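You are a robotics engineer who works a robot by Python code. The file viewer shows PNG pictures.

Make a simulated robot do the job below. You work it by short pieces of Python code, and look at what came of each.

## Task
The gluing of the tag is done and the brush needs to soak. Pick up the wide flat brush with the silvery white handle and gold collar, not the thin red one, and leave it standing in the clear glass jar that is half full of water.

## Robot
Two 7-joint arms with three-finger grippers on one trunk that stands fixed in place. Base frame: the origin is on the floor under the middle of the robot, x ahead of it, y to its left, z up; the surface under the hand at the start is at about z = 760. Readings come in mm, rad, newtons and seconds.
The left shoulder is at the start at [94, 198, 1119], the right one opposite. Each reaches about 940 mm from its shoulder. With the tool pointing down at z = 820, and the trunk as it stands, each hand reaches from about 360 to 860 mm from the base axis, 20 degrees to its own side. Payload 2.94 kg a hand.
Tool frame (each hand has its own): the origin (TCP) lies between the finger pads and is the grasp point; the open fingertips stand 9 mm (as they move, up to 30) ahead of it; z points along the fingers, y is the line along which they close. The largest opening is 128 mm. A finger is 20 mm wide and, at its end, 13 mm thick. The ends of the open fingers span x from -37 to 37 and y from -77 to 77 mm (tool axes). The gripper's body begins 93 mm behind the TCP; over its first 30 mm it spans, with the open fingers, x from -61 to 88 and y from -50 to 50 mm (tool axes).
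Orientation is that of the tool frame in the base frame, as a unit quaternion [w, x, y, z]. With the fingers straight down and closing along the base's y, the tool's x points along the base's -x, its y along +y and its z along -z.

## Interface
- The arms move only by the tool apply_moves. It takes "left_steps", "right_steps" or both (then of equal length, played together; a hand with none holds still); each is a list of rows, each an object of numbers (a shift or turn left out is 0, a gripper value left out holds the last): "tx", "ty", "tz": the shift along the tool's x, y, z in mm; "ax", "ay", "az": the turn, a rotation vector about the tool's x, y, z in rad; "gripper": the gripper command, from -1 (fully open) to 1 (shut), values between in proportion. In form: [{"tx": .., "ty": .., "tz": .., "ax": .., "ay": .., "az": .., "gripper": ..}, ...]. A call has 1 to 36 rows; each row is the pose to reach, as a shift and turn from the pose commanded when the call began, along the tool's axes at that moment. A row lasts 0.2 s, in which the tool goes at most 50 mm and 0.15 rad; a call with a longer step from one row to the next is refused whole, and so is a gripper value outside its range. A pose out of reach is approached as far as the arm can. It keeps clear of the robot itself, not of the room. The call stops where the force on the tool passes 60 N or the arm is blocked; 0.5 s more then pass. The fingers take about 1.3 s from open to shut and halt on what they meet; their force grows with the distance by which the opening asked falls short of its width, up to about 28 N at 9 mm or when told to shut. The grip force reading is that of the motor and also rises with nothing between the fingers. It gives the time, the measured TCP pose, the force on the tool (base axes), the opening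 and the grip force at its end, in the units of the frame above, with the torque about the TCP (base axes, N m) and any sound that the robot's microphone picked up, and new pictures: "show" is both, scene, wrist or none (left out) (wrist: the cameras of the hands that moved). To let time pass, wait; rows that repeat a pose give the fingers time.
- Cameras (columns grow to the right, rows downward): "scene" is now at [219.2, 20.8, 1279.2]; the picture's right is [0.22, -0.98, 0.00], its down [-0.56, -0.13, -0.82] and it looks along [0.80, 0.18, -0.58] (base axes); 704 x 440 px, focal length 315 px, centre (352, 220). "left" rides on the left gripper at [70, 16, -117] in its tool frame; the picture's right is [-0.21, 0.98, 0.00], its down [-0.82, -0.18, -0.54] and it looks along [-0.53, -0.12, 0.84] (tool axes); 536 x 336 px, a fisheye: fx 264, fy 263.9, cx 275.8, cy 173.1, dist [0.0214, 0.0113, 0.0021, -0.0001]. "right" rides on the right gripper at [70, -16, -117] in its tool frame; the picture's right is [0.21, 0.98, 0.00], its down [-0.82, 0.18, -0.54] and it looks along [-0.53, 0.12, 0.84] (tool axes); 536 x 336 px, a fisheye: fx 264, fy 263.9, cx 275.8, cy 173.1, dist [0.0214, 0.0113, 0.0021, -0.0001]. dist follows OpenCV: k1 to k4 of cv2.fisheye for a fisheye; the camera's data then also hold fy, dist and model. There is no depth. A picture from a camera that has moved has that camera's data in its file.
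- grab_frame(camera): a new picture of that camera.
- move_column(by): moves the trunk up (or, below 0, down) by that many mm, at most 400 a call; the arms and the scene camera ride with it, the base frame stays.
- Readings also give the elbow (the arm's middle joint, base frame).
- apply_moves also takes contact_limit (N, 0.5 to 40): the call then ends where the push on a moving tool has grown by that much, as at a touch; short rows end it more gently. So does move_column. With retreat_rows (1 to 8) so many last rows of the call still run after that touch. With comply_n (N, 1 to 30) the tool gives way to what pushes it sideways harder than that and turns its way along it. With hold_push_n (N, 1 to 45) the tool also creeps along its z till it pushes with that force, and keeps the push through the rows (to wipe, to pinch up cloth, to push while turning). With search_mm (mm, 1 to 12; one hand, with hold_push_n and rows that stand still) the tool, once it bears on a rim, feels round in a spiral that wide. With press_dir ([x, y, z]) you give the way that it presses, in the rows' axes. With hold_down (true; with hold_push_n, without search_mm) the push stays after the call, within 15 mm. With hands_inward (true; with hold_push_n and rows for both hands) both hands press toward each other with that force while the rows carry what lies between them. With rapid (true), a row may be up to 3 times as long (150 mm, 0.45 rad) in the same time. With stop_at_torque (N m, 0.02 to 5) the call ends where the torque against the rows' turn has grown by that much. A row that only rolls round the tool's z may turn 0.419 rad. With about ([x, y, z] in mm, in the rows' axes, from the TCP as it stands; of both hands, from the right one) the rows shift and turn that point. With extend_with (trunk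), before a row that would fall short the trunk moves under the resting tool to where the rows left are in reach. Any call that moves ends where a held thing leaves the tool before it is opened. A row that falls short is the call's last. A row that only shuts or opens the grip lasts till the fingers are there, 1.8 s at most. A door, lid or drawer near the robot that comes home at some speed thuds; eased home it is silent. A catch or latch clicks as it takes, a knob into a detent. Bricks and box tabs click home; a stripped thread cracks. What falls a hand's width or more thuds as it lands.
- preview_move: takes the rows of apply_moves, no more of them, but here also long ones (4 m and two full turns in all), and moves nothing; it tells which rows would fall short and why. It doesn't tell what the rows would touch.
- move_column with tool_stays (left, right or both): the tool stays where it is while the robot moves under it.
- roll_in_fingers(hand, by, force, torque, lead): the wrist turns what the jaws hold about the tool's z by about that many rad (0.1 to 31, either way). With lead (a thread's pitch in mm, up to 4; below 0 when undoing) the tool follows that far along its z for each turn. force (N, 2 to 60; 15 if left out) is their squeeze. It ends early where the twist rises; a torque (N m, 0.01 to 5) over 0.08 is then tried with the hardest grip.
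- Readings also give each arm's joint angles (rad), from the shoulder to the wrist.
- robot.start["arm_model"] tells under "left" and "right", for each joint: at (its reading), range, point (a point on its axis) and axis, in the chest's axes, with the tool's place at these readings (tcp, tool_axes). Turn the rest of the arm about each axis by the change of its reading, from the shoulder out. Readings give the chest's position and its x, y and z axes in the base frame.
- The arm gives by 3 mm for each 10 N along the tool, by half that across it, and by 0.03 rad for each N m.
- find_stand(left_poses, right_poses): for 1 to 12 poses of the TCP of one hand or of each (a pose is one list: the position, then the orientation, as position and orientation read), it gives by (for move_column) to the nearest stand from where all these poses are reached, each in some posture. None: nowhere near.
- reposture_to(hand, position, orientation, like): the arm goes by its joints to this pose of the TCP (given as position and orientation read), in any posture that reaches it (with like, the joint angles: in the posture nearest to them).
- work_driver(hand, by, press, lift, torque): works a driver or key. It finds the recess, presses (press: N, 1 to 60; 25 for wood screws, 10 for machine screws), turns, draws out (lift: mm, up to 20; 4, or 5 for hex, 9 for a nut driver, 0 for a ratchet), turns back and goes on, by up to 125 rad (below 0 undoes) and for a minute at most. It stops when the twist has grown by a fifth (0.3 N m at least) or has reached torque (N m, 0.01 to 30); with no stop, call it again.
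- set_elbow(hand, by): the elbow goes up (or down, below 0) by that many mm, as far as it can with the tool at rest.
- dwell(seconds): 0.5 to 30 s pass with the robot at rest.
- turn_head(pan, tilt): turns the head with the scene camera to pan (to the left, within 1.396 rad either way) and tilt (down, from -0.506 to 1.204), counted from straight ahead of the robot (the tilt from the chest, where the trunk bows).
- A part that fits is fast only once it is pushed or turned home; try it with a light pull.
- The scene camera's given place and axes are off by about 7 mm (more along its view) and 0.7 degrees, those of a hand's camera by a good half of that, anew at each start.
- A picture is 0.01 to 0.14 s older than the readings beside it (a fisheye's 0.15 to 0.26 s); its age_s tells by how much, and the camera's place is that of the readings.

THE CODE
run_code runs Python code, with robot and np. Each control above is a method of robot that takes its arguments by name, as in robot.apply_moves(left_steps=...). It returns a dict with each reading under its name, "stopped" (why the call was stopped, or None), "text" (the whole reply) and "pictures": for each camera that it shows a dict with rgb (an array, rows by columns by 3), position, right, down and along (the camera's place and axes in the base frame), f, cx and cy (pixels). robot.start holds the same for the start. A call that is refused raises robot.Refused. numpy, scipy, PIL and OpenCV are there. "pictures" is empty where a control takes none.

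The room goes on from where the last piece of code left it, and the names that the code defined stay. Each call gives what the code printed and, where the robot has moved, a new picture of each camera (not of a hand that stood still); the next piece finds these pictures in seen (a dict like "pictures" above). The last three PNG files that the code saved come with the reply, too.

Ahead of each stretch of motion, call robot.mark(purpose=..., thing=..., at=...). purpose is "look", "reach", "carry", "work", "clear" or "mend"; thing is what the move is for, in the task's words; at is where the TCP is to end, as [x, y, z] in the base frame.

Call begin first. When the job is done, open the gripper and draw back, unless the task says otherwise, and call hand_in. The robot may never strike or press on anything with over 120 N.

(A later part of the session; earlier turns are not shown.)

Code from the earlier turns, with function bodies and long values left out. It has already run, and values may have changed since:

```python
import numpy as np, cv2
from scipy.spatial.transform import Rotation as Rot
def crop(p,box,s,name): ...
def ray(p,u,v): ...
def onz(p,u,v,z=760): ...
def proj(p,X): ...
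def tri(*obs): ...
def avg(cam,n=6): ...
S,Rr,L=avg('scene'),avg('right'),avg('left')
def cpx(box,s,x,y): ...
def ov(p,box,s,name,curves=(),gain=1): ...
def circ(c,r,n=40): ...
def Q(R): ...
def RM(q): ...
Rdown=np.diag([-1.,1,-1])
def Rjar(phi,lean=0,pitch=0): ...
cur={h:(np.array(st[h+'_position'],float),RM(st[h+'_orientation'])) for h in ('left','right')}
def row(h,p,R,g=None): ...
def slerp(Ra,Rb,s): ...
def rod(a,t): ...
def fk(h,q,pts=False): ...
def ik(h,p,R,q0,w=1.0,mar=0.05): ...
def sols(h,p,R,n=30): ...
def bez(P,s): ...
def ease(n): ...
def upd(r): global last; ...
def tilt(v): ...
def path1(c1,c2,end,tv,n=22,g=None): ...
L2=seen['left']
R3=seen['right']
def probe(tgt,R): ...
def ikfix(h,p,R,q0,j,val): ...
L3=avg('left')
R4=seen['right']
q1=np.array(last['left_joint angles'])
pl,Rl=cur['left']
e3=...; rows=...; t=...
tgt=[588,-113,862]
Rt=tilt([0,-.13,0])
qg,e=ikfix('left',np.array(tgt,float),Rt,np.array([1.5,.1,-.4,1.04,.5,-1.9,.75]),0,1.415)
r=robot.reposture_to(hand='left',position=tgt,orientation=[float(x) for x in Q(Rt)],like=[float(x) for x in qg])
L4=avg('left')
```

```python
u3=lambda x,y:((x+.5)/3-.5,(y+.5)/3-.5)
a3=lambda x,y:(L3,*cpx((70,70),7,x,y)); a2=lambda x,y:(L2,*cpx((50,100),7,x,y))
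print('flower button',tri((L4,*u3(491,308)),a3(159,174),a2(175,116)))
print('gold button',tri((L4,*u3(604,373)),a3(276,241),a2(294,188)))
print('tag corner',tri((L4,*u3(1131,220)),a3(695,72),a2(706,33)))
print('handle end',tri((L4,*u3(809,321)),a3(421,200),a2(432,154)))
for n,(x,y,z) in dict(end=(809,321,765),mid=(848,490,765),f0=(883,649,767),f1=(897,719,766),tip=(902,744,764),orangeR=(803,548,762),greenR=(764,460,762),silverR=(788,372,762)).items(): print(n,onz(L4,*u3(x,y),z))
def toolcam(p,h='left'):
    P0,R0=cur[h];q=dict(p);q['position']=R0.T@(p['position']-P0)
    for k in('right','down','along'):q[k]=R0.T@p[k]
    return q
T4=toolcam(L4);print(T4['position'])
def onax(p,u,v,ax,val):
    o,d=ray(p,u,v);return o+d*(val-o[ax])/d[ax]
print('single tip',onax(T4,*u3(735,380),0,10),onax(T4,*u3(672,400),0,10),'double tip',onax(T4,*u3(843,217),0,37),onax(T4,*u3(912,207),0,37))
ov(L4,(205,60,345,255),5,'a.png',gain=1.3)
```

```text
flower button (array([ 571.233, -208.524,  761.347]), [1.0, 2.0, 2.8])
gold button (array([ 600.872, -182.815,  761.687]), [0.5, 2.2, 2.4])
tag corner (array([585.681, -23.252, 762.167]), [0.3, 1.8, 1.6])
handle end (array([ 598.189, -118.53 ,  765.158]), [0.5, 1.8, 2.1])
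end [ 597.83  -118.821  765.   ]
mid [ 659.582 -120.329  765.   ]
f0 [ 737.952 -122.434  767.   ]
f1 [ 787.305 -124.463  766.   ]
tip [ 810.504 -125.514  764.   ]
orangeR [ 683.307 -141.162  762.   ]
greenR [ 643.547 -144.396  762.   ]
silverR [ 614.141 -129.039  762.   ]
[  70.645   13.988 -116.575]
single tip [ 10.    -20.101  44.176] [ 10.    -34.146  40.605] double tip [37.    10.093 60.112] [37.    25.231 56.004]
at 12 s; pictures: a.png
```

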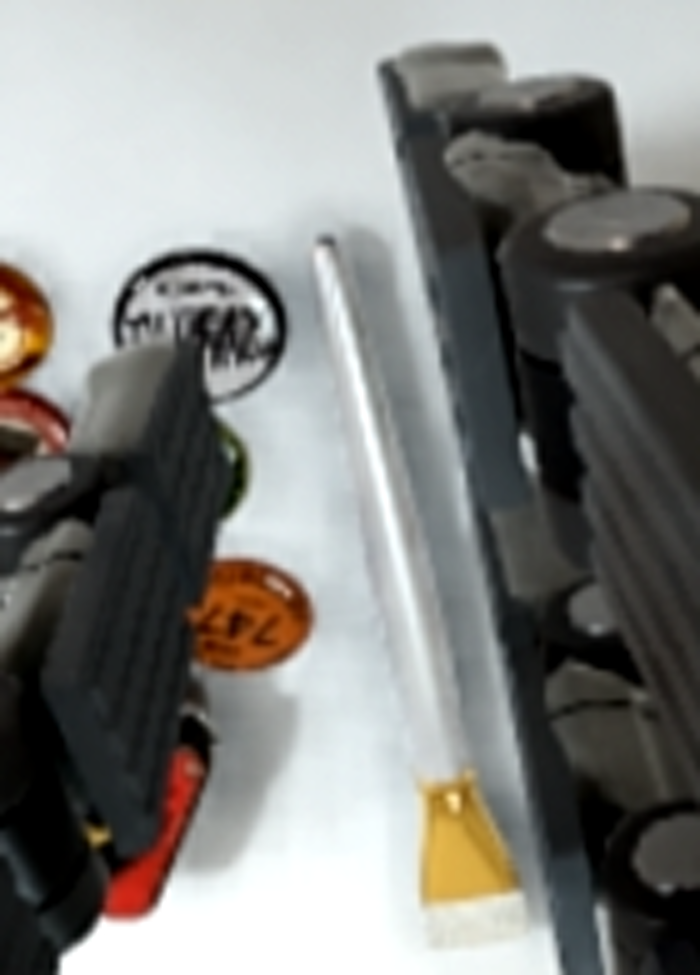

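```python
def sync():
    r=robot.grab_frame(camera='left');upd(r);return r
r=sync();print(r['left_position'],r['left_orientation'],toolcam(r['pictures']['left'])['position'])
pl,Rl=cur['left'];Rg=tilt([0,0,-.017]);e3=np.array([666,-116,812.])
rows=[row('left',bez([pl,[660,-116,838],e3],s),slerp(Rl,Rg,s),.58+.05*min(1,s*50)) for s in ease(7)]
t=robot.preview_move(left_steps=rows)['text'];print(t);assert t.startswith('every')
robot.mark(purpose='reach',thing='wide flat brush',at=[666,-116,791])
r=robot.apply_moves(left_steps=rows);upd(r);print(r['text'])
L5=avg('left');r=sync();print(r['left_position'],r['left_orientation']);T5=toolcam(L5);print(T5['position'])
ov(L5,(200,10,350,250),5,'a.png',gain=1.2)
```

```text
Traceback (most recent call last):
  File "code28", line 4, in <module>
    r=sync();print(r['left_position'],r['left_orientation'],toolcam(r['pictures']['left'])['position'])
                   ~^^^^^^^^^^^^^^^^^
KeyError: 'left_position'
at 12 s; pictures: none, as the robot has not moved
```

```python
pl,Rl=cur['left'];Rg=tilt([0,0,-.017]);e3=np.array([666,-116,812.])
rows=[row('left',bez([pl,[660,-116,838],e3],s),slerp(Rl,Rg,s),.63) for s in ease(7)]
t=robot.preview_move(left_steps=rows)['text'];print(t);assert t.startswith('every')
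robot.mark(purpose='reach',thing='wide flat brush',at=[666,-116,791])
r=robot.apply_moves(left_steps=rows,show='wrist');upd(r);print(r['text']);print(toolcam(r['pictures']['left'])['position'])
L5=avg('left');T5=toolcam(L5);print(T5['position'],T5['right'],T5['down'],T5['along'])
ov(L5,(200,10,350,250),5,'a.png',gain=1.2)
```

```text
every row is in reach
clock: 13.9
left_position: [665.3, -115.7, 812.0]
left_orientation: [0.003, 0.005, 1.0, 0.0]
left_wrist_force: [0.3, -0.4, 0.6]
left_torque: [-0.01, 0.0, 0.01]
left_grip_width: 23.4
left_grip_force: 0.0
left_joint angles: [1.6, 0.166, -0.648, 0.935, 0.737, -1.724, 0.82]
left_elbow: [423.4, 120.6, 1019.7]
right_position: [631.8, -379.7, 1166.0]
right_orientation: [0.125, 0.001, 0.992, -0.001]
right_wrist_force: [1.0, 0.4, 0.0]
right_torque: [-0.01, -0.03, 0.01]
right_grip_width: 128.0
right_grip_force: 0.0
right_joint angles: [1.731, 1.524, -0.677, 1.545, -1.573, 1.806, -2.676]
right_elbow: [294.3, -496.9, 1243.9]
left joints allow a turn about the tool's z of: [3.84, -2.618]
trunk travel left (down, up): [-393.0, 154.0]
chest position: [57.3, 0.7, 1185.3]
chest axes: [[0.8718, 0.0, -0.4899], [0.0, 1.0, -0.0001], [0.4899, 0.0001, 0.8718]]
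head pan, tilt: [0.0, 0.522]
stops so far: 1
[  70.65    14.691 -117.026]
[  70.65    14.691 -117.026] [-0.214  0.977  0.   ] [-0.822 -0.18  -0.54 ] [-0.527 -0.116  0.842]
at 14 s; pictures: scene, left, a.png
```

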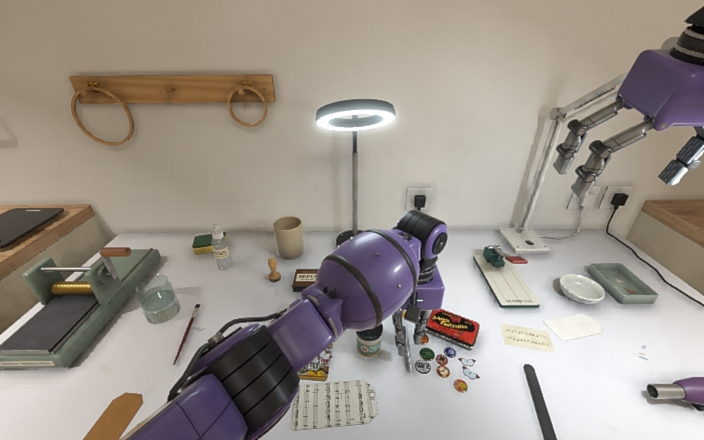

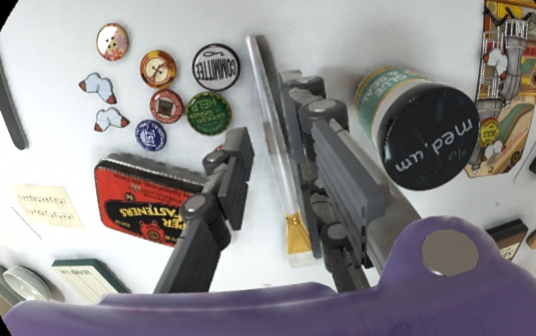

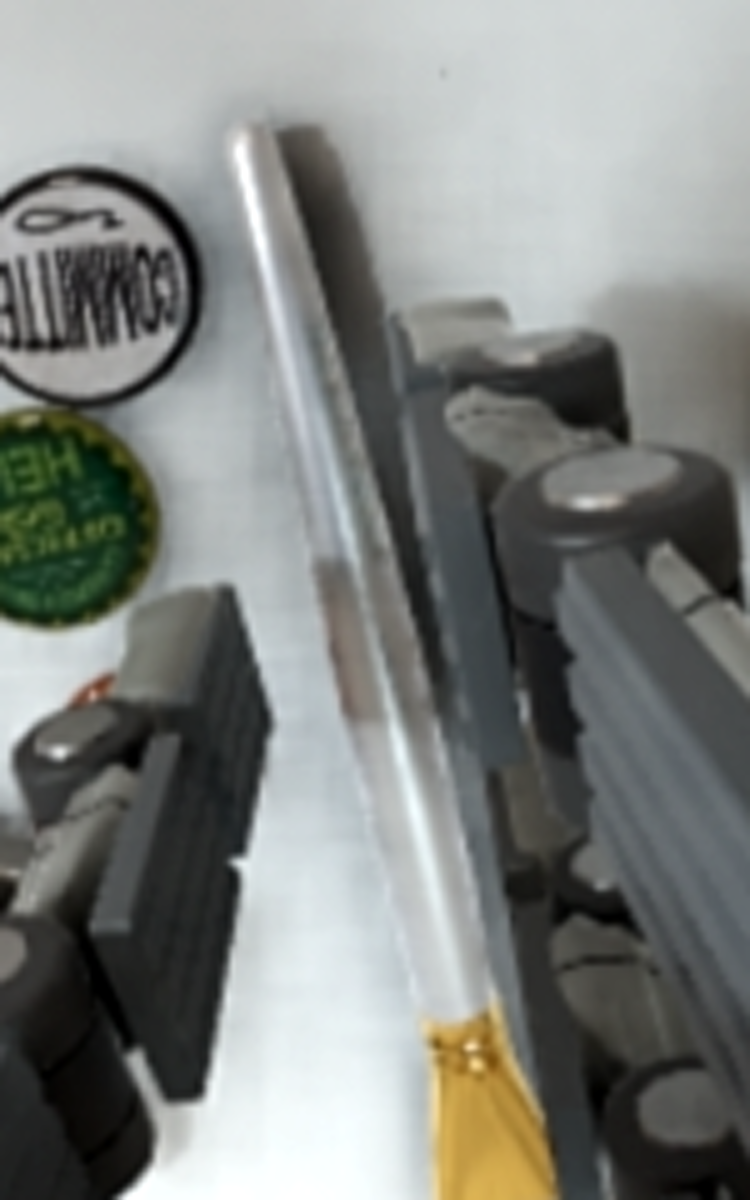

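```python
c5=lambda x,y:cpx((200,10),5,x,y)
for n,(x,y) in dict(s_near=(232,585),s_far=(274,725),s_out=(130,610),d_near=(387,316),d_out=(503,300),d_far=(452,720)).items(): print(n,onax(T5,*c5(x,y),2,30))
zz=cur['left'][0][2]-766
for n,(x,y) in dict(end=(248,124),eL=(230,160),eR=(280,150),mL=(290,440),mR=(368,430),m2L=(345,715),m2R=(435,700),fL=(422,1022),fR=(495,1005),greenR=(160,510)).items(): print(n,onax(T5,*c5(x,y),2,zz),onz(L5,*c5(x,y),766))
print(tri((L5,*c5(248,124)),(L4,*u3(809,321))),tri((L5,*c5(459,1014)),(L4,*u3(883,649))),tri((L5,113.3,41.7),(L4,*u3(491,308))))
print('tip',onax(T5,303,266,2,zz+1))
```

```text
s_near [ 14.867 -15.934  30.   ]
s_far [ -4.905 -15.827  30.   ]
s_out [ 14.573 -29.069  30.   ]
d_near [42.675  9.199 30.   ]
d_out [41.87  22.106 30.   ]
d_far [-9.044  6.389 30.   ]
end [66.562 -2.261 46.   ] [ 598.983 -117.256  766.   ]
eL [62.83  -5.389 46.   ] [ 602.677 -120.415  766.   ]
eR [62.577  0.67  46.   ] [ 602.99  -114.373  766.   ]
mL [26.592 -6.828 46.   ] [ 638.874 -122.241  766.   ]
mR [25.703  3.116 46.   ] [ 639.862 -112.318  766.   ]
m2L [-13.738  -9.009  46.   ] [ 679.267 -124.86   766.   ]
m2R [-14.101   3.766  46.   ] [ 679.759 -112.083  766.   ]
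fL [-71.936  -9.708  46.   ] [ 737.791 -126.197  766.   ]
fR [-70.927   2.635  46.   ] [ 736.899 -113.811  766.   ]
greenR [ 21.302 -25.708  46.   ] [ 643.979 -141.163  766.   ]
(array([ 599.106, -118.382,  762.167]), [0.7, 0.7]) (array([ 733.456, -120.671,  770.704]), [1.3, 1.3]) (array([ 572.425, -212.129,  754.224]), [0.5, 0.5])
tip [-146.684   -4.922   47.   ]
at 14 s; pictures: none, as the robot has not moved
```

```python
pl,Rl=cur['left'];Rg=tilt([0,0,-.015])
rows=[row('left',[667.3,-113.5,z],Rg) for z in (807,802,797.5,794.5,792.7,791.5,790.5,789.5,788.5,787.5,786.5,785.5,784.5)]
robot.mark(purpose='reach',thing='wide flat brush',at=[667,-113.5,790])
r=robot.apply_moves(left_steps=rows,contact_limit=3.5,show='wrist');upd(r);print(r['text'])
L6=avg('left',3);T6=toolcam(L6)
ov(L6,(200,10,350,250),5,'a.png',gain=1.2)
```

```text
clock: 16.6
left_position: [668.4, -113.0, 788.1]
left_orientation: [-0.002, 0.009, 1.0, 0.001]
left_wrist_force: [-0.3, -0.3, 0.5]
left_torque: [0.0, -0.03, 0.0]
left_grip_width: 23.4
left_grip_force: 0.1
left_joint angles: [1.592, 0.152, -0.654, 0.871, 0.728, -1.676, 0.78]
left_elbow: [419.0, 113.3, 1017.1]
right_position: [631.7, -379.8, 1165.9]
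right_orientation: [0.125, 0.001, 0.992, -0.001]
right_wrist_force: [-1.0, 0.8, -0.3]
right_torque: [-0.01, 0.04, -0.01]
right_grip_width: 128.0
right_grip_force: 0.1
right_joint angles: [1.731, 1.524, -0.677, 1.545, -1.573, 1.808, -2.676]
right_elbow: [294.3, -496.9, 1243.9]
left joints allow a turn about the tool's z of: [1.745, -2.618]
trunk travel left (down, up): [-394.0, 153.0]
chest position: [57.3, 0.6, 1185.3]
chest axes: [[0.8718, 0.0, -0.4899], [0.0, 1.0, 0.0], [0.4899, 0.0, 0.8718]]
head pan, tilt: [0.0, 0.522]
stops so far: 1
stopped in row 11 (left hand): the force on the tool changed by as much as was asked; the commanded pose now lies on the row's line, as far along as the tool got
at 17 s; pictures: scene, left, a.png
```

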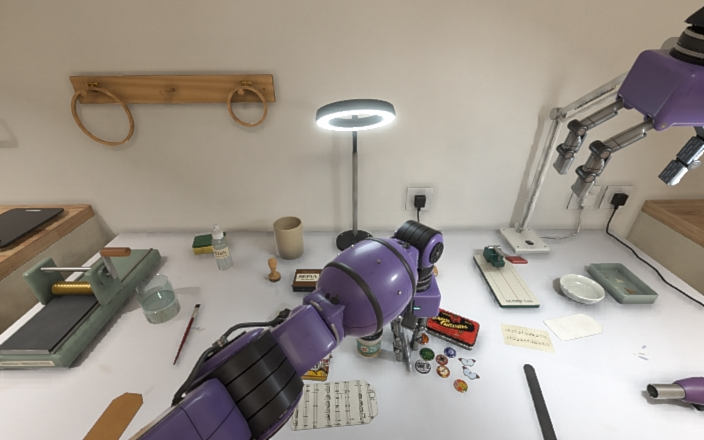

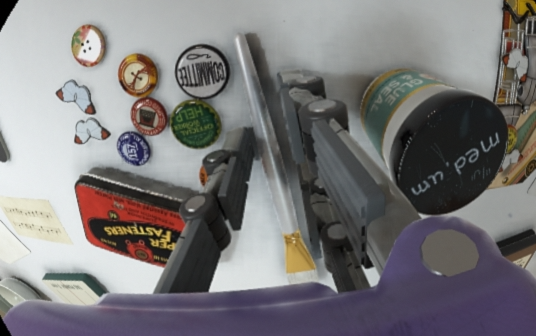

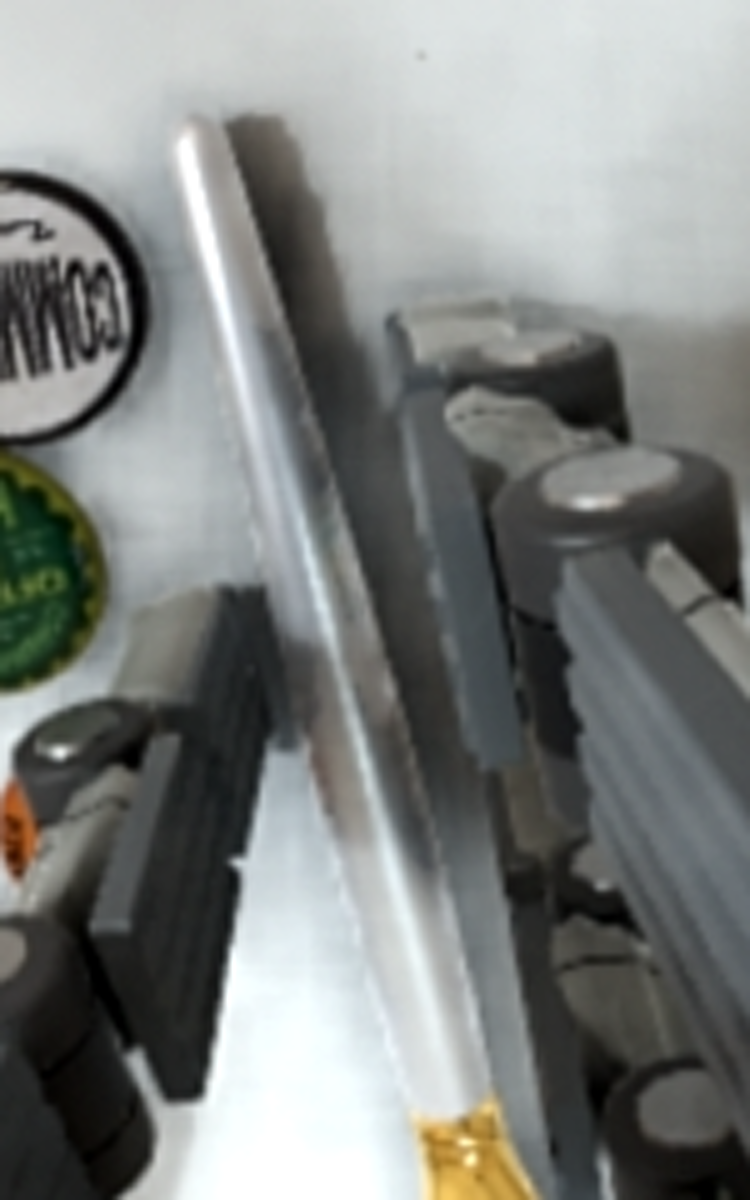

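```python
robot.mark(purpose='reach',thing='wide flat brush',at=[668,-114,789])
r=robot.apply_moves(left_steps=[dict(ty=-.8,tz=-.9,gripper=.72),dict(ty=-.8,tz=-.9,gripper=.85),dict(ty=-.8,tz=-.9,gripper=1)],show='wrist');upd(r);print(r['text'])
L7=avg('left',3);T7=toolcam(L7)
ov(L7,(200,10,350,290),4,'a.png',gain=1.2)
CP=np.array(r['chest position']); CA=np.array(r['chest axes']).T
```

```text
clock: 17.7
left_position: [667.9, -114.9, 790.9]
left_orientation: [-0.002, 0.009, 1.0, 0.001]
left_wrist_force: [-0.1, 0.3, -0.8]
left_mean force: [-0.2, 0.3, 0.34]
left_torque: [-0.02, 0.01, 0.02]
left_grip_width: 12.4
left_grip_force: 28.4
left_joint angles: [1.593, 0.15, -0.654, 0.871, 0.728, -1.676, 0.782]
left_elbow: [420.8, 115.3, 1014.0]
right_position: [631.8, -379.8, 1165.9]
right_orientation: [0.125, 0.001, 0.992, -0.001]
right_wrist_force: [-0.4, -0.8, 0.0]
right_mean force: [0.21, -0.36, -0.28]
right_torque: [0.02, 0.0, 0.01]
right_grip_width: 128.0
right_grip_force: 0.1
right_joint angles: [1.731, 1.524, -0.677, 1.545, -1.573, 1.808, -2.676]
right_elbow: [294.3, -496.9, 1243.9]
left joints allow a turn about the tool's z of: [1.571, -2.618]
trunk travel left (down, up): [-394.0, 153.0]
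chest position: [57.4, 0.6, 1185.3]
chest axes: [[0.8717, 0.0, -0.49], [0.0, 1.0, 0.0], [0.49, 0.0, 0.8717]]
head pan, tilt: [0.0, 0.522]
stops so far: 1
at 18 s; pictures: scene, left, a.png
```

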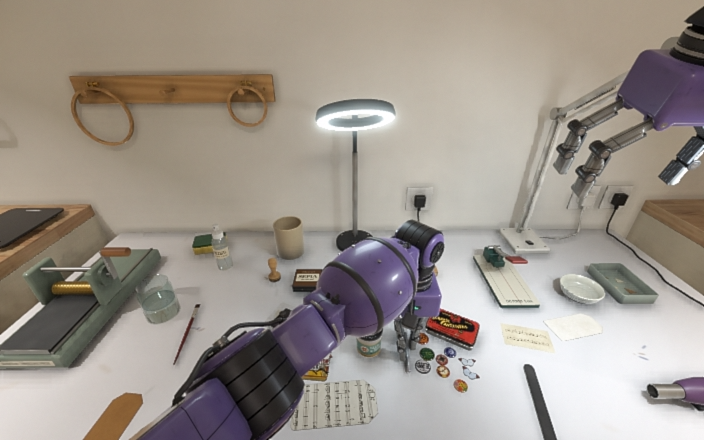

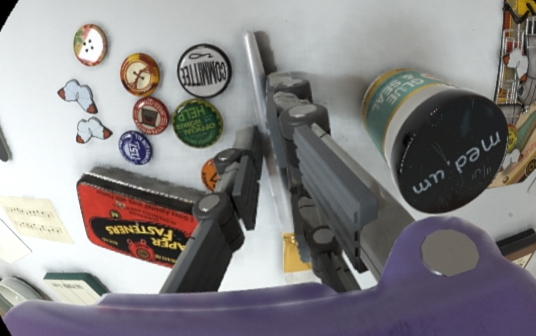

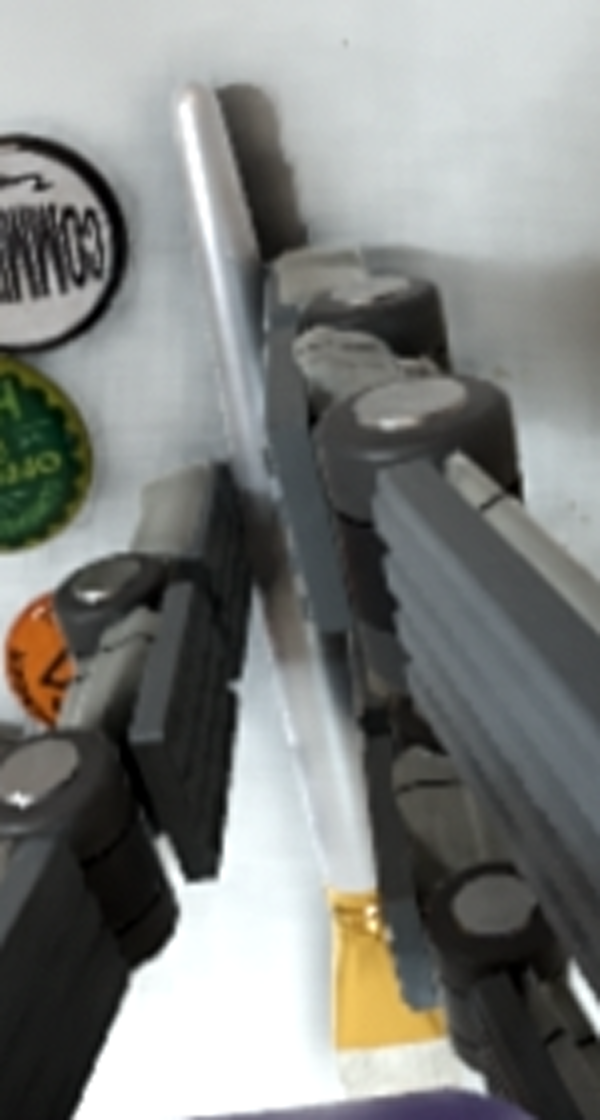

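```python
S4=avg('scene')
cs=[circ([760,457,760],37),circ([760,457,808],33),circ([760,457,858],31)]
ov(S4,(95,240,205,335),9,'a.png',cs);ov(L3,(440,120,536,265),7,'b.png',cs)
off=np.array([-152,0,25.]);J=np.array([760,457,765.])
pl,Rl=cur['left'];q1=np.array(last['left_joint angles'])
def sm(x): x=np.clip(x,0,1);return x*x*(3-2*x)
def carry(phi,lean,pitch,n=34,verbose=False):
    R0=Rjar(phi,lean,pitch);p0=np.array([J[0],J[1],888])-R0@off
    rows=[];q=q1.copy();Qs=[];PS=[]
    for t in np.arange(1,n+1)/n:
        s=.55*sm(t)+.45*(t**1.5 if t<1 else 1)
        s=sm(t)
        p=bez([pl,pl+[-15,0,130],[630,-20,990],[650,300,p0[2]+15],p0],s)
        k=np.clip((t-.1)/.9,0,1); k=.5*sm(k)+.5*k
        R=slerp(Rl,R0,k);rows.append(row('left',p,R));q,e=ik('left',p,R,q,1,0);Qs.append(q);PS.append((p,R))
        if verbose: print(p.round(),'tip',(p+R@off).round(),'end',(p+R@[63,0,25]).round(),np.round(q,2),fk('left',q,True)[2][3].round(),round(e,1))
    return rows,np.array(Qs),PS
for a in ((35,5,5),(30,8,8),(25,8,5)):
    rows,Qs,PS=carry(*a,verbose=a[0]==35)
    print(a,Qs.min(0),Qs.max(0),robot.preview_move(left_steps=rows)['text'])
```

```text
[ 668. -115.  792.] tip [ 820. -118.  767.] end [ 605. -114.  767.] [ 1.6   0.15 -0.65  0.87  0.73 -1.68  0.78] [ 420.  112. 1018.] 0.0
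[ 667. -115.  796.] tip [ 819. -118.  770.] end [ 604. -114.  771.] [ 1.6   0.15 -0.65  0.88  0.73 -1.69  0.79] [ 420.  113. 1019.] 0.0
[ 667. -115.  802.] tip [ 818. -117.  777.] end [ 603. -113.  777.] [ 1.6   0.16 -0.65  0.9   0.73 -1.7   0.8 ] [ 421.  115. 1020.] 0.0
[ 666. -114.  810.] tip [ 817. -119.  784.] end [ 602. -111.  786.] [ 1.62  0.16 -0.65  0.9   0.74 -1.73  0.78] [ 423.  112. 1025.] 0.0
[ 664. -113.  820.] tip [ 815. -123.  791.] end [ 601. -107.  797.] [ 1.65  0.15 -0.67  0.87  0.74 -1.76  0.75] [ 426.  107. 1034.] 0.0
[ 663. -111.  831.] tip [ 813. -127.  800.] end [ 599. -101.  809.] [ 1.68  0.14 -0.68  0.85  0.75 -1.8   0.71] [ 429.  101. 1044.] 0.0
[ 661. -107.  844.] tip [ 809. -129.  809.] end [598. -93. 823.] [ 1.71  0.14 -0.7   0.83  0.75 -1.84  0.66] [ 432.   95. 1054.] 0.0
[ 659. -103.  857.] tip [ 806. -131.  819.] end [597. -84. 838.] [ 1.74  0.13 -0.72  0.82  0.76 -1.89  0.61] [ 434.   90. 1064.] 0.0
[657. -96. 871.] tip [ 801. -130.  828.] end [596. -72. 855.] [ 1.77  0.13 -0.75  0.81  0.76 -1.94  0.55] [ 437.   87. 1074.] 0.0
[655. -86. 885.] tip [ 796. -128.  837.] end [595. -58. 872.] [ 1.79  0.14 -0.77  0.81  0.76 -1.99  0.49] [ 439.   86. 1082.] 0.0
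[653. -75. 900.] tip [ 790. -122.  846.] end [595. -42. 889.] [ 1.85  0.19 -0.92  0.83  0.9  -2.01  0.47] [ 447.   94. 1101.] 0.0
[652. -60. 914.] tip [ 783. -113.  854.] end [595. -23. 907.] [ 1.91  0.24 -1.09  0.87  1.05 -2.01  0.45] [ 455.  104. 1124.] 0.0
[650. -42. 928.] tip [ 776. -101.  862.] end [597.  -0. 925.] [ 1.97  0.29 -1.23  0.92  1.18 -2.01  0.41] [ 461.  115. 1147.] 0.0
[649. -21. 942.] tip [769. -84. 869.] end [599.  24. 943.] [ 2.03  0.35 -1.36  0.98  1.27 -2.01  0.37] [ 465.  127. 1168.] 0.0
[649.   3. 955.] tip [762. -64. 875.] end [603.  52. 961.] [ 2.08  0.4  -1.47  1.06  1.33 -2.01  0.31] [ 468.  142. 1188.] 0.0
[650.  30. 968.] tip [755. -40. 880.] end [608.  82. 978.] [ 2.12  0.46 -1.55  1.15  1.36 -2.01  0.25] [ 470.  158. 1207.] 0.0
[651.  59. 980.] tip [748. -12. 884.] end [614. 113. 995.] [ 2.15  0.52 -1.63  1.24  1.36 -2.01  0.18] [ 470.  177. 1223.] 0.0
[653.  91. 991.] tip [742.  19. 887.] end [ 621.  147. 1011.] [ 2.18  0.58 -1.68  1.33  1.34 -2.01  0.11] [ 469.  198. 1237.] 0.0
[ 657.  124. 1001.] tip [737.  53. 890.] end [ 629.  180. 1026.] [ 2.2   0.65 -1.73  1.42  1.29 -2.01  0.03] [ 466.  221. 1248.] 0.0
[ 661.  158. 1010.] tip [733.  89. 892.] end [ 639.  215. 1040.] [ 2.22  0.72 -1.79  1.5   1.23 -1.99 -0.06] [ 462.  244. 1259.] 0.0
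[ 667.  192. 1018.] tip [730. 127. 894.] end [ 650.  248. 1052.] [ 2.24  0.79 -1.84  1.58  1.17 -1.97 -0.14] [ 455.  267. 1270.] 0.0
[ 673.  226. 1025.] tip [728. 165. 894.] end [ 662.  281. 1063.] [ 2.26  0.86 -1.91  1.65  1.09 -1.93 -0.23] [ 447.  290. 1280.] 0.0
[ 681.  259. 1030.] tip [728. 203. 895.] end [ 675.  311. 1073.] [ 2.28  0.92 -1.97  1.71  1.   -1.89 -0.32] [ 438.  311. 1288.] 0.0
[ 689.  290. 1035.] tip [729. 240. 895.] end [ 688.  339. 1081.] [ 2.3   0.98 -2.04  1.75  0.91 -1.84 -0.4 ] [ 428.  331. 1294.] 0.0
[ 698.  318. 1038.] tip [731. 276. 894.] end [ 702.  365. 1087.] [ 2.32  1.04 -2.1   1.78  0.82 -1.78 -0.47] [ 418.  349. 1300.] 0.0
[ 707.  344. 1041.] tip [734. 309. 893.] end [ 715.  387. 1093.] [ 2.33  1.09 -2.17  1.8   0.72 -1.71 -0.54] [ 408.  365. 1303.] 0.0
[ 717.  367. 1042.] tip [738. 339. 892.] end [ 729.  406. 1096.] [ 2.34  1.13 -2.22  1.81  0.63 -1.65 -0.6 ] [ 399.  378. 1305.] 0.0
[ 726.  387. 1043.] tip [743. 367. 891.] end [ 741.  422. 1099.] [ 2.35  1.16 -2.28  1.81  0.54 -1.58 -0.65] [ 391.  389. 1306.] 0.0
[ 734.  403. 1043.] tip [747. 391. 890.] end [ 753.  434. 1100.] [ 2.35  1.19 -2.32  1.8   0.46 -1.52 -0.69] [ 384.  398. 1307.] 0.0
[ 742.  417. 1043.] tip [752. 411. 889.] end [ 763.  443. 1101.] [ 2.36  1.21 -2.36  1.79  0.39 -1.46 -0.73] [ 379.  405. 1307.] 0.0
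[ 749.  427. 1042.] tip [756. 428. 888.] end [ 772.  449. 1101.] [ 2.36  1.23 -2.4   1.78  0.32 -1.41 -0.75] [ 374.  411. 1306.] 0.0
[ 754.  434. 1042.] tip [759. 441. 888.] end [ 779.  453. 1101.] [ 2.36  1.25 -2.43  1.77  0.26 -1.37 -0.77] [ 370.  415. 1306.] 0.0
[ 757.  438. 1041.] tip [760. 451. 888.] end [ 784.  454. 1101.] [ 2.36  1.26 -2.45  1.77  0.2  -1.33 -0.79] [ 367.  419. 1306.] 0.0
[ 758.  439. 1041.] tip [760. 457. 888.] end [ 786.  452. 1101.] [ 2.37  1.27 -2.47  1.77  0.16 -1.31 -0.8 ] [ 364.  422. 1307.] 0.0
(35, 5, 5) [ 1.597  0.134 -2.472  0.809  0.16  -2.007 -0.802] [ 2.368  1.267 -0.649  1.807  1.363 -1.311  0.796] left hand would fall short: row 9, 10, 11, 12, 13, 14, 15, 16, 17, 18, 19, 20, 21, 22, 23, 24, 25, 26, 27, 28, 29, 30, 31, 32, 33, 34 (row 9: the arm would meet the robot's body; short by 8.0 mm and 0.035 rad; another posture of the arm reaches the last pose; with extend_with the robot looks for a place from which the rows are in reach)
(30, 8, 8) [ 1.597  0.136 -2.4    0.821  0.1   -2.007 -0.929] [ 2.345  1.343 -0.649  1.84   1.326 -1.182  0.796] left hand would fall short: row 10, 11, 12, 13, 14, 15, 16, 17, 18, 19, 20, 21, 22, 23, 24, 25, 26, 27, 28, 29, 30, 31, 32, 33, 34 (row 10: the arm would meet the robot's body; short by 16.0 mm and 0.087 rad; another posture of the arm reaches the last pose; with extend_with the robot looks for a place from which the rows are in reach)
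(25, 8, 5) [ 1.597  0.134 -2.516  0.821 -0.048 -2.007 -0.812] [ 2.388  1.348 -0.649  1.9    1.307 -1.182  0.796] left hand would fall short: row 10, 11, 12, 13, 14, 15, 16, 17, 18, 19, 20, 21, 22, 23, 24, 25, 26, 27, 28, 29, 30, 31, 32, 33, 34 (row 10: the arm would meet the robot's body; short by 15.0 mm and 0.087 rad; another posture of the arm reaches the last pose; with extend_with the robot looks for a place from which the rows are in reach)
at 18 s; pictures: scene, a.png, b.png
```

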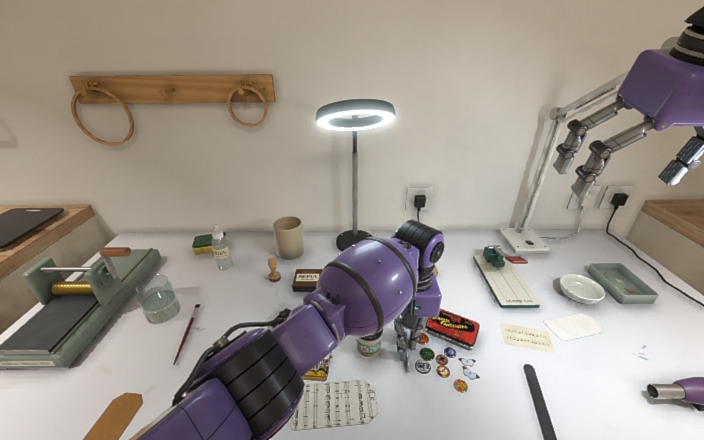

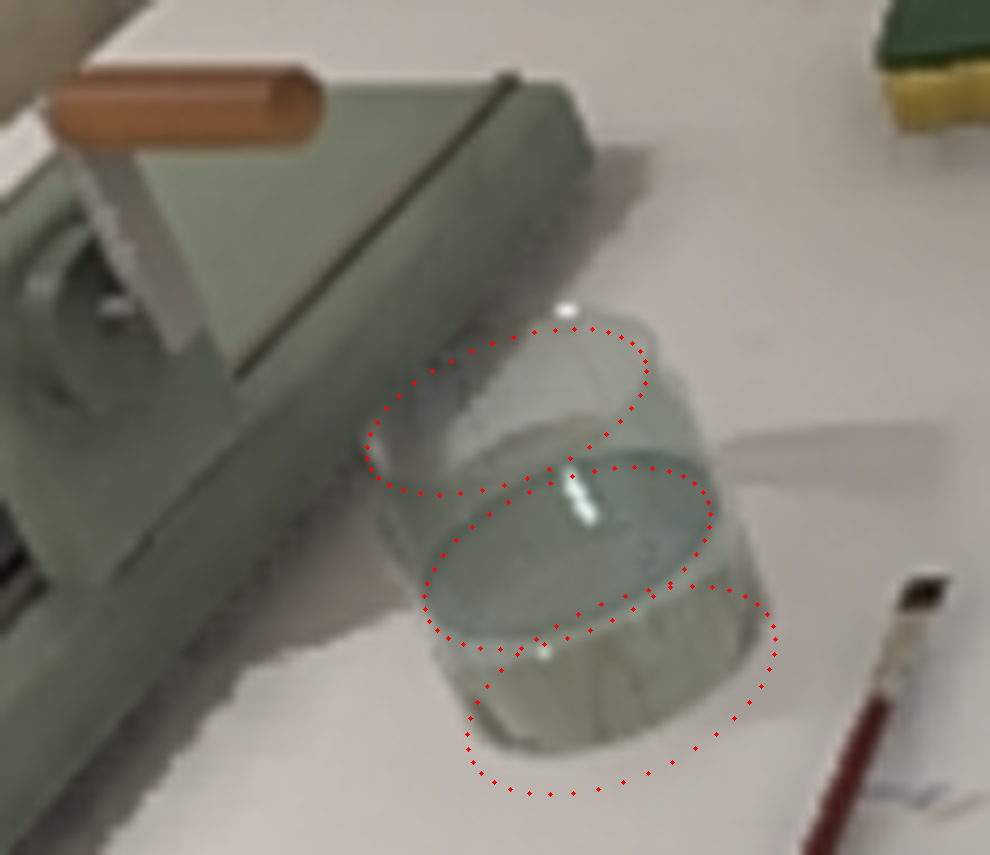

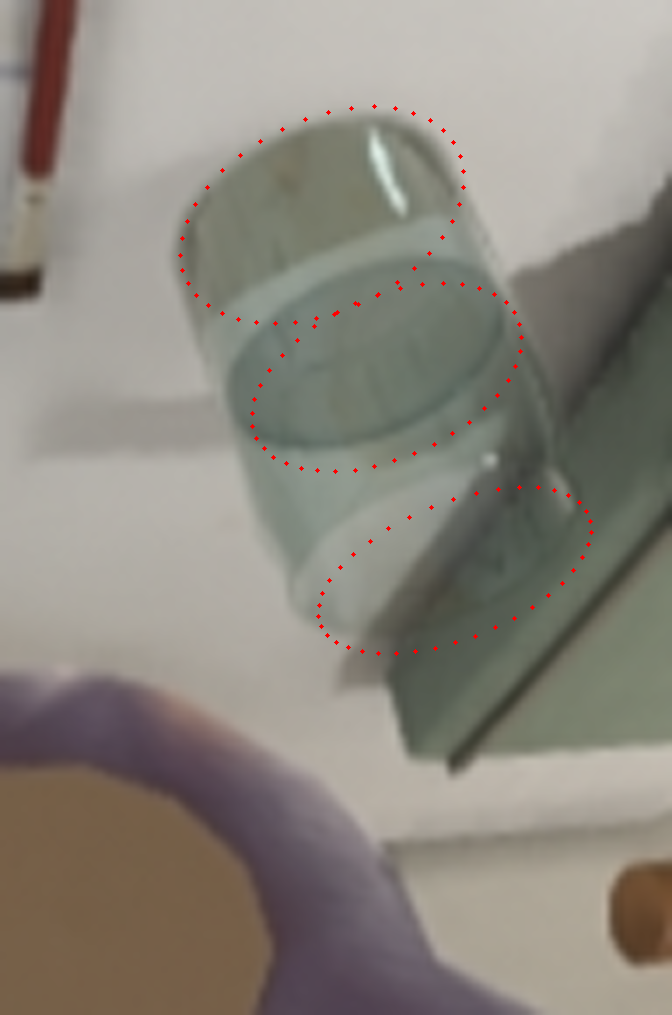

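```python
def carry2(phi,lean,pitch,j1e,n=34,verbose=False,dq=np.zeros(7)):
    R0=Rjar(phi,lean,pitch);p0=np.array([J[0],J[1],890])-R0@off
    qe,e=ikfix('left',p0,R0,np.array([1.4,1.4,-.85,1.8,.1,-1.4,-1.5]),0,j1e)
    qa,e=ik('left',pl+[-25,0,70],tilt([0,-.1,0]),q1,1,0)
    qb=q1+(qa-q1)*1.5; qb[0]=1.55
    qc=.5*(qb+qe)+dq
    rows=[];q=q1.copy();Qs=[];PS=[];pa,Ra=fk('left',q1)
    for t in np.arange(1,n+1)/n:
        s=sm(t)*.75+.25*t
        p,R=fk('left',bez([q1,qa,qb,qc,qe],s));p=p+(pl-pa)*(1-s)
        rows.append(row('left',p,R));q,e=ik('left',p,R,q,1,0);Qs.append(q);PS.append((p,R))
        if verbose: print(p.round(),'tip',(p+R@off).round(),'end',(p+R@[63,0,25]).round(),np.round(q,2),fk('left',q,True)[2][3].round(),R[:,2].round(2))
    stp=max(np.linalg.norm(a[0]-b[0]) for a,b in zip(PS,PS[1:]));ang=max(Rot.from_matrix(a[1].T@b[1]).magnitude() for a,b in zip(PS,PS[1:]))
    print('qe',qe,'step',stp,ang)
    return rows,np.array(Qs),PS
for a in ((35,5,5,1.35),(25,8,5,1.3),(30,5,5,1.15)):
    rows,Qs,PS=carry2(*a,verbose=a[0]==35)
    print(a,Qs.min(0),Qs.max(0),robot.preview_move(left_steps=rows)['text'])
```

```text
[ 667. -115.  794.] tip [ 819. -118.  768.] end [ 604. -114.  769.] [ 1.6   0.15 -0.65  0.88  0.73 -1.68  0.79] [ 420.  113. 1018.] [-0.  0. -1.]
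[ 666. -116.  797.] tip [ 819. -119.  773.] end [ 604. -115.  772.] [ 1.59  0.15 -0.65  0.9   0.73 -1.69  0.8 ] [ 420.  115. 1017.] [ 0. -0. -1.]
[ 665. -116.  802.] tip [ 818. -119.  778.] end [ 603. -115.  776.] [ 1.59  0.16 -0.65  0.92  0.72 -1.7   0.81] [ 420.  117. 1017.] [ 0.01 -0.   -1.  ]
[ 664. -117.  807.] tip [ 817. -119.  785.] end [ 602. -116.  781.] [ 1.59  0.17 -0.65  0.95  0.72 -1.71  0.82] [ 420.  119. 1016.] [ 0.02 -0.   -1.  ]
[ 663. -117.  813.] tip [ 816. -119.  792.] end [ 601. -116.  786.] [ 1.58  0.17 -0.65  0.98  0.72 -1.73  0.83] [ 421.  122. 1016.] [ 0.03 -0.   -1.  ]
[ 662. -116.  819.] tip [ 815. -119.  800.] end [ 600. -115.  792.] [ 1.58  0.18 -0.65  1.01  0.72 -1.74  0.84] [ 421.  125. 1015.] [ 0.04  0.   -1.  ]
[ 661. -115.  826.] tip [ 814. -118.  809.] end [ 599. -114.  798.] [ 1.58  0.19 -0.65  1.05  0.71 -1.76  0.86] [ 422.  128. 1014.] [ 0.05  0.   -1.  ]
[ 661. -113.  833.] tip [ 814. -117.  818.] end [ 599. -111.  804.] [ 1.57  0.2  -0.65  1.08  0.71 -1.77  0.86] [ 422.  133. 1014.] [ 0.07  0.   -1.  ]
[ 661. -109.  840.] tip [ 815. -114.  828.] end [ 600. -107.  810.] [ 1.57  0.22 -0.66  1.12  0.7  -1.78  0.87] [ 423.  138. 1014.] [ 0.08  0.01 -1.  ]
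[ 663. -104.  846.] tip [ 816. -111.  838.] end [ 603. -101.  815.] [ 1.57  0.23 -0.66  1.16  0.7  -1.79  0.87] [ 424.  144. 1014.] [ 0.11  0.02 -0.99]
[665. -97. 853.] tip [ 819. -106.  848.] end [606. -92. 820.] [ 1.56  0.25 -0.67  1.19  0.69 -1.8   0.86] [ 425.  152. 1014.] [ 0.13  0.02 -0.99]
[669. -87. 859.] tip [ 823. -100.  858.] end [612. -81. 824.] [ 1.56  0.28 -0.68  1.23  0.68 -1.8   0.84] [ 426.  161. 1015.] [ 0.16  0.04 -0.99]
[675. -75. 864.] tip [828. -93. 868.] end [619. -66. 828.] [ 1.56  0.31 -0.69  1.27  0.67 -1.8   0.81] [ 428.  171. 1016.] [ 0.2   0.05 -0.98]
[683. -60. 869.] tip [835. -85. 879.] end [628. -48. 831.] [ 1.55  0.35 -0.71  1.3   0.66 -1.8   0.77] [ 429.  184. 1018.] [ 0.23  0.07 -0.97]
[692. -43. 874.] tip [842. -74. 889.] end [639. -26. 835.] [ 1.55  0.39 -0.73  1.34  0.64 -1.79  0.72] [ 431.  199. 1020.] [ 0.28  0.09 -0.96]
[702. -22. 879.] tip [849. -63. 898.] end [652.  -0. 838.] [ 1.55  0.44 -0.75  1.38  0.63 -1.78  0.66] [ 432.  215. 1024.] [ 0.32  0.12 -0.94]
[713.   3. 884.] tip [856. -50. 906.] end [667.  30. 843.] [ 1.55  0.49 -0.78  1.41  0.61 -1.76  0.58] [ 433.  234. 1029.] [ 0.37  0.16 -0.91]
[725.  30. 890.] tip [863. -35. 913.] end [683.  64. 849.] [ 1.55  0.55 -0.81  1.44  0.59 -1.73  0.5 ] [ 433.  254. 1036.] [ 0.42  0.19 -0.89]
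[737.  60. 896.] tip [868. -18. 918.] end [699. 101. 857.] [ 1.55  0.62 -0.85  1.48  0.56 -1.7   0.4 ] [ 431.  275. 1044.] [ 0.47  0.24 -0.85]
[748.  93. 903.] tip [871.   1. 920.] end [716. 140. 868.] [ 1.56  0.69 -0.9   1.51  0.54 -1.67  0.3 ] [ 429.  298. 1054.] [ 0.52  0.28 -0.8 ]
[759. 127. 911.] tip [872.  23. 918.] end [732. 182. 882.] [ 1.56  0.76 -0.95  1.54  0.51 -1.64  0.18] [ 425.  320. 1066.] [ 0.57  0.33 -0.75]
[767. 162. 921.] tip [871.  48. 914.] end [746. 223. 899.] [ 1.57  0.83 -1.    1.57  0.47 -1.61  0.06] [ 420.  343. 1079.] [ 0.61  0.38 -0.7 ]
[774. 198. 932.] tip [867.  77. 907.] end [759. 263. 919.] [ 1.58  0.91 -1.06  1.59  0.43 -1.57 -0.06] [ 413.  364. 1093.] [ 0.65  0.42 -0.63]
[779. 233. 943.] tip [861. 110. 898.] end [770. 300. 942.] [ 1.6   0.98 -1.12  1.62  0.39 -1.54 -0.19] [ 406.  384. 1107.] [ 0.68  0.46 -0.56]
[782. 266. 956.] tip [853. 147. 888.] end [778. 333. 966.] [ 1.61  1.05 -1.18  1.65  0.35 -1.51 -0.32] [ 397.  403. 1122.] [ 0.71  0.5  -0.5 ]
[783. 298. 969.] tip [843. 188. 879.] end [784. 362. 991.] [ 1.63  1.12 -1.24  1.67  0.3  -1.48 -0.45] [ 387.  419. 1136.] [ 0.74  0.53 -0.43]
[782. 326. 982.] tip [832. 231. 872.] end [ 788.  386. 1014.] [ 1.65  1.18 -1.3   1.69  0.25 -1.45 -0.58] [ 377.  433. 1150.] [ 0.75  0.55 -0.36]
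[779. 352. 994.] tip [820. 274. 868.] end [ 790.  405. 1036.] [ 1.66  1.23 -1.36  1.71  0.2  -1.43 -0.71] [ 366.  446. 1162.] [ 0.77  0.56 -0.3 ]
[ 776.  375. 1006.] tip [807. 316. 867.] end [ 791.  420. 1054.] [ 1.68  1.29 -1.41  1.73  0.15 -1.41 -0.82] [ 356.  457. 1173.] [ 0.78  0.57 -0.25]
[ 772.  394. 1016.] tip [795. 354. 869.] end [ 791.  431. 1070.] [ 1.7   1.33 -1.45  1.75  0.11 -1.39 -0.93] [ 347.  466. 1183.] [ 0.79  0.58 -0.2 ]
[ 768.  410. 1025.] tip [784. 389. 873.] end [ 790.  439. 1082.] [ 1.71  1.37 -1.49  1.76  0.07 -1.37 -1.03] [ 338.  473. 1191.] [ 0.8   0.58 -0.16]
[ 764.  423. 1033.] tip [774. 418. 879.] end [ 788.  445. 1092.] [ 1.72  1.4  -1.52  1.77  0.04 -1.36 -1.11] [ 330.  479. 1198.] [ 0.81  0.58 -0.13]
[ 761.  433. 1039.] tip [766. 441. 885.] end [ 787.  450. 1099.] [ 1.73  1.43 -1.54  1.78  0.01 -1.35 -1.18] [ 324.  484. 1203.] [ 0.81  0.57 -0.1 ]
[ 758.  439. 1043.] tip [760. 457. 890.] end [ 786.  452. 1103.] [ 1.74  1.44 -1.56  1.79 -0.01 -1.34 -1.23] [ 319.  487. 1206.] [ 0.82  0.57 -0.09]
qe [ 1.35   1.389 -1.036  1.782 -0.096 -1.329 -1.445] step 37.80821599724063 0.19122133055913143
(35, 5, 5, 1.35) [ 1.55   0.151 -1.561  0.88  -0.011 -1.803 -1.229] [ 1.736  1.444 -0.652  1.788  0.728 -1.341  0.867] every row is in reach
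qe [ 1.3    1.478 -1.034  1.825 -0.143 -1.123 -1.441] step 38.47544544817546 0.2039721890590217
(25, 8, 5, 1.3) [ 1.536  0.151 -1.533  0.88  -0.122 -1.794 -1.249] [ 1.68   1.525 -0.652  1.831  0.728 -1.146  0.867] every row is in reach
qe [ 1.15   1.378 -0.787  1.804 -0.148 -1.207 -1.537] step 39.325042044217135 0.19908078628890089
(30, 5, 5, 1.15) [ 1.508  0.151 -1.478  0.88  -0.073 -1.795 -1.239] [ 1.652  1.493 -0.652  1.817  0.728 -1.239  0.867] every row is in reach
at 18 s; pictures: scene
```

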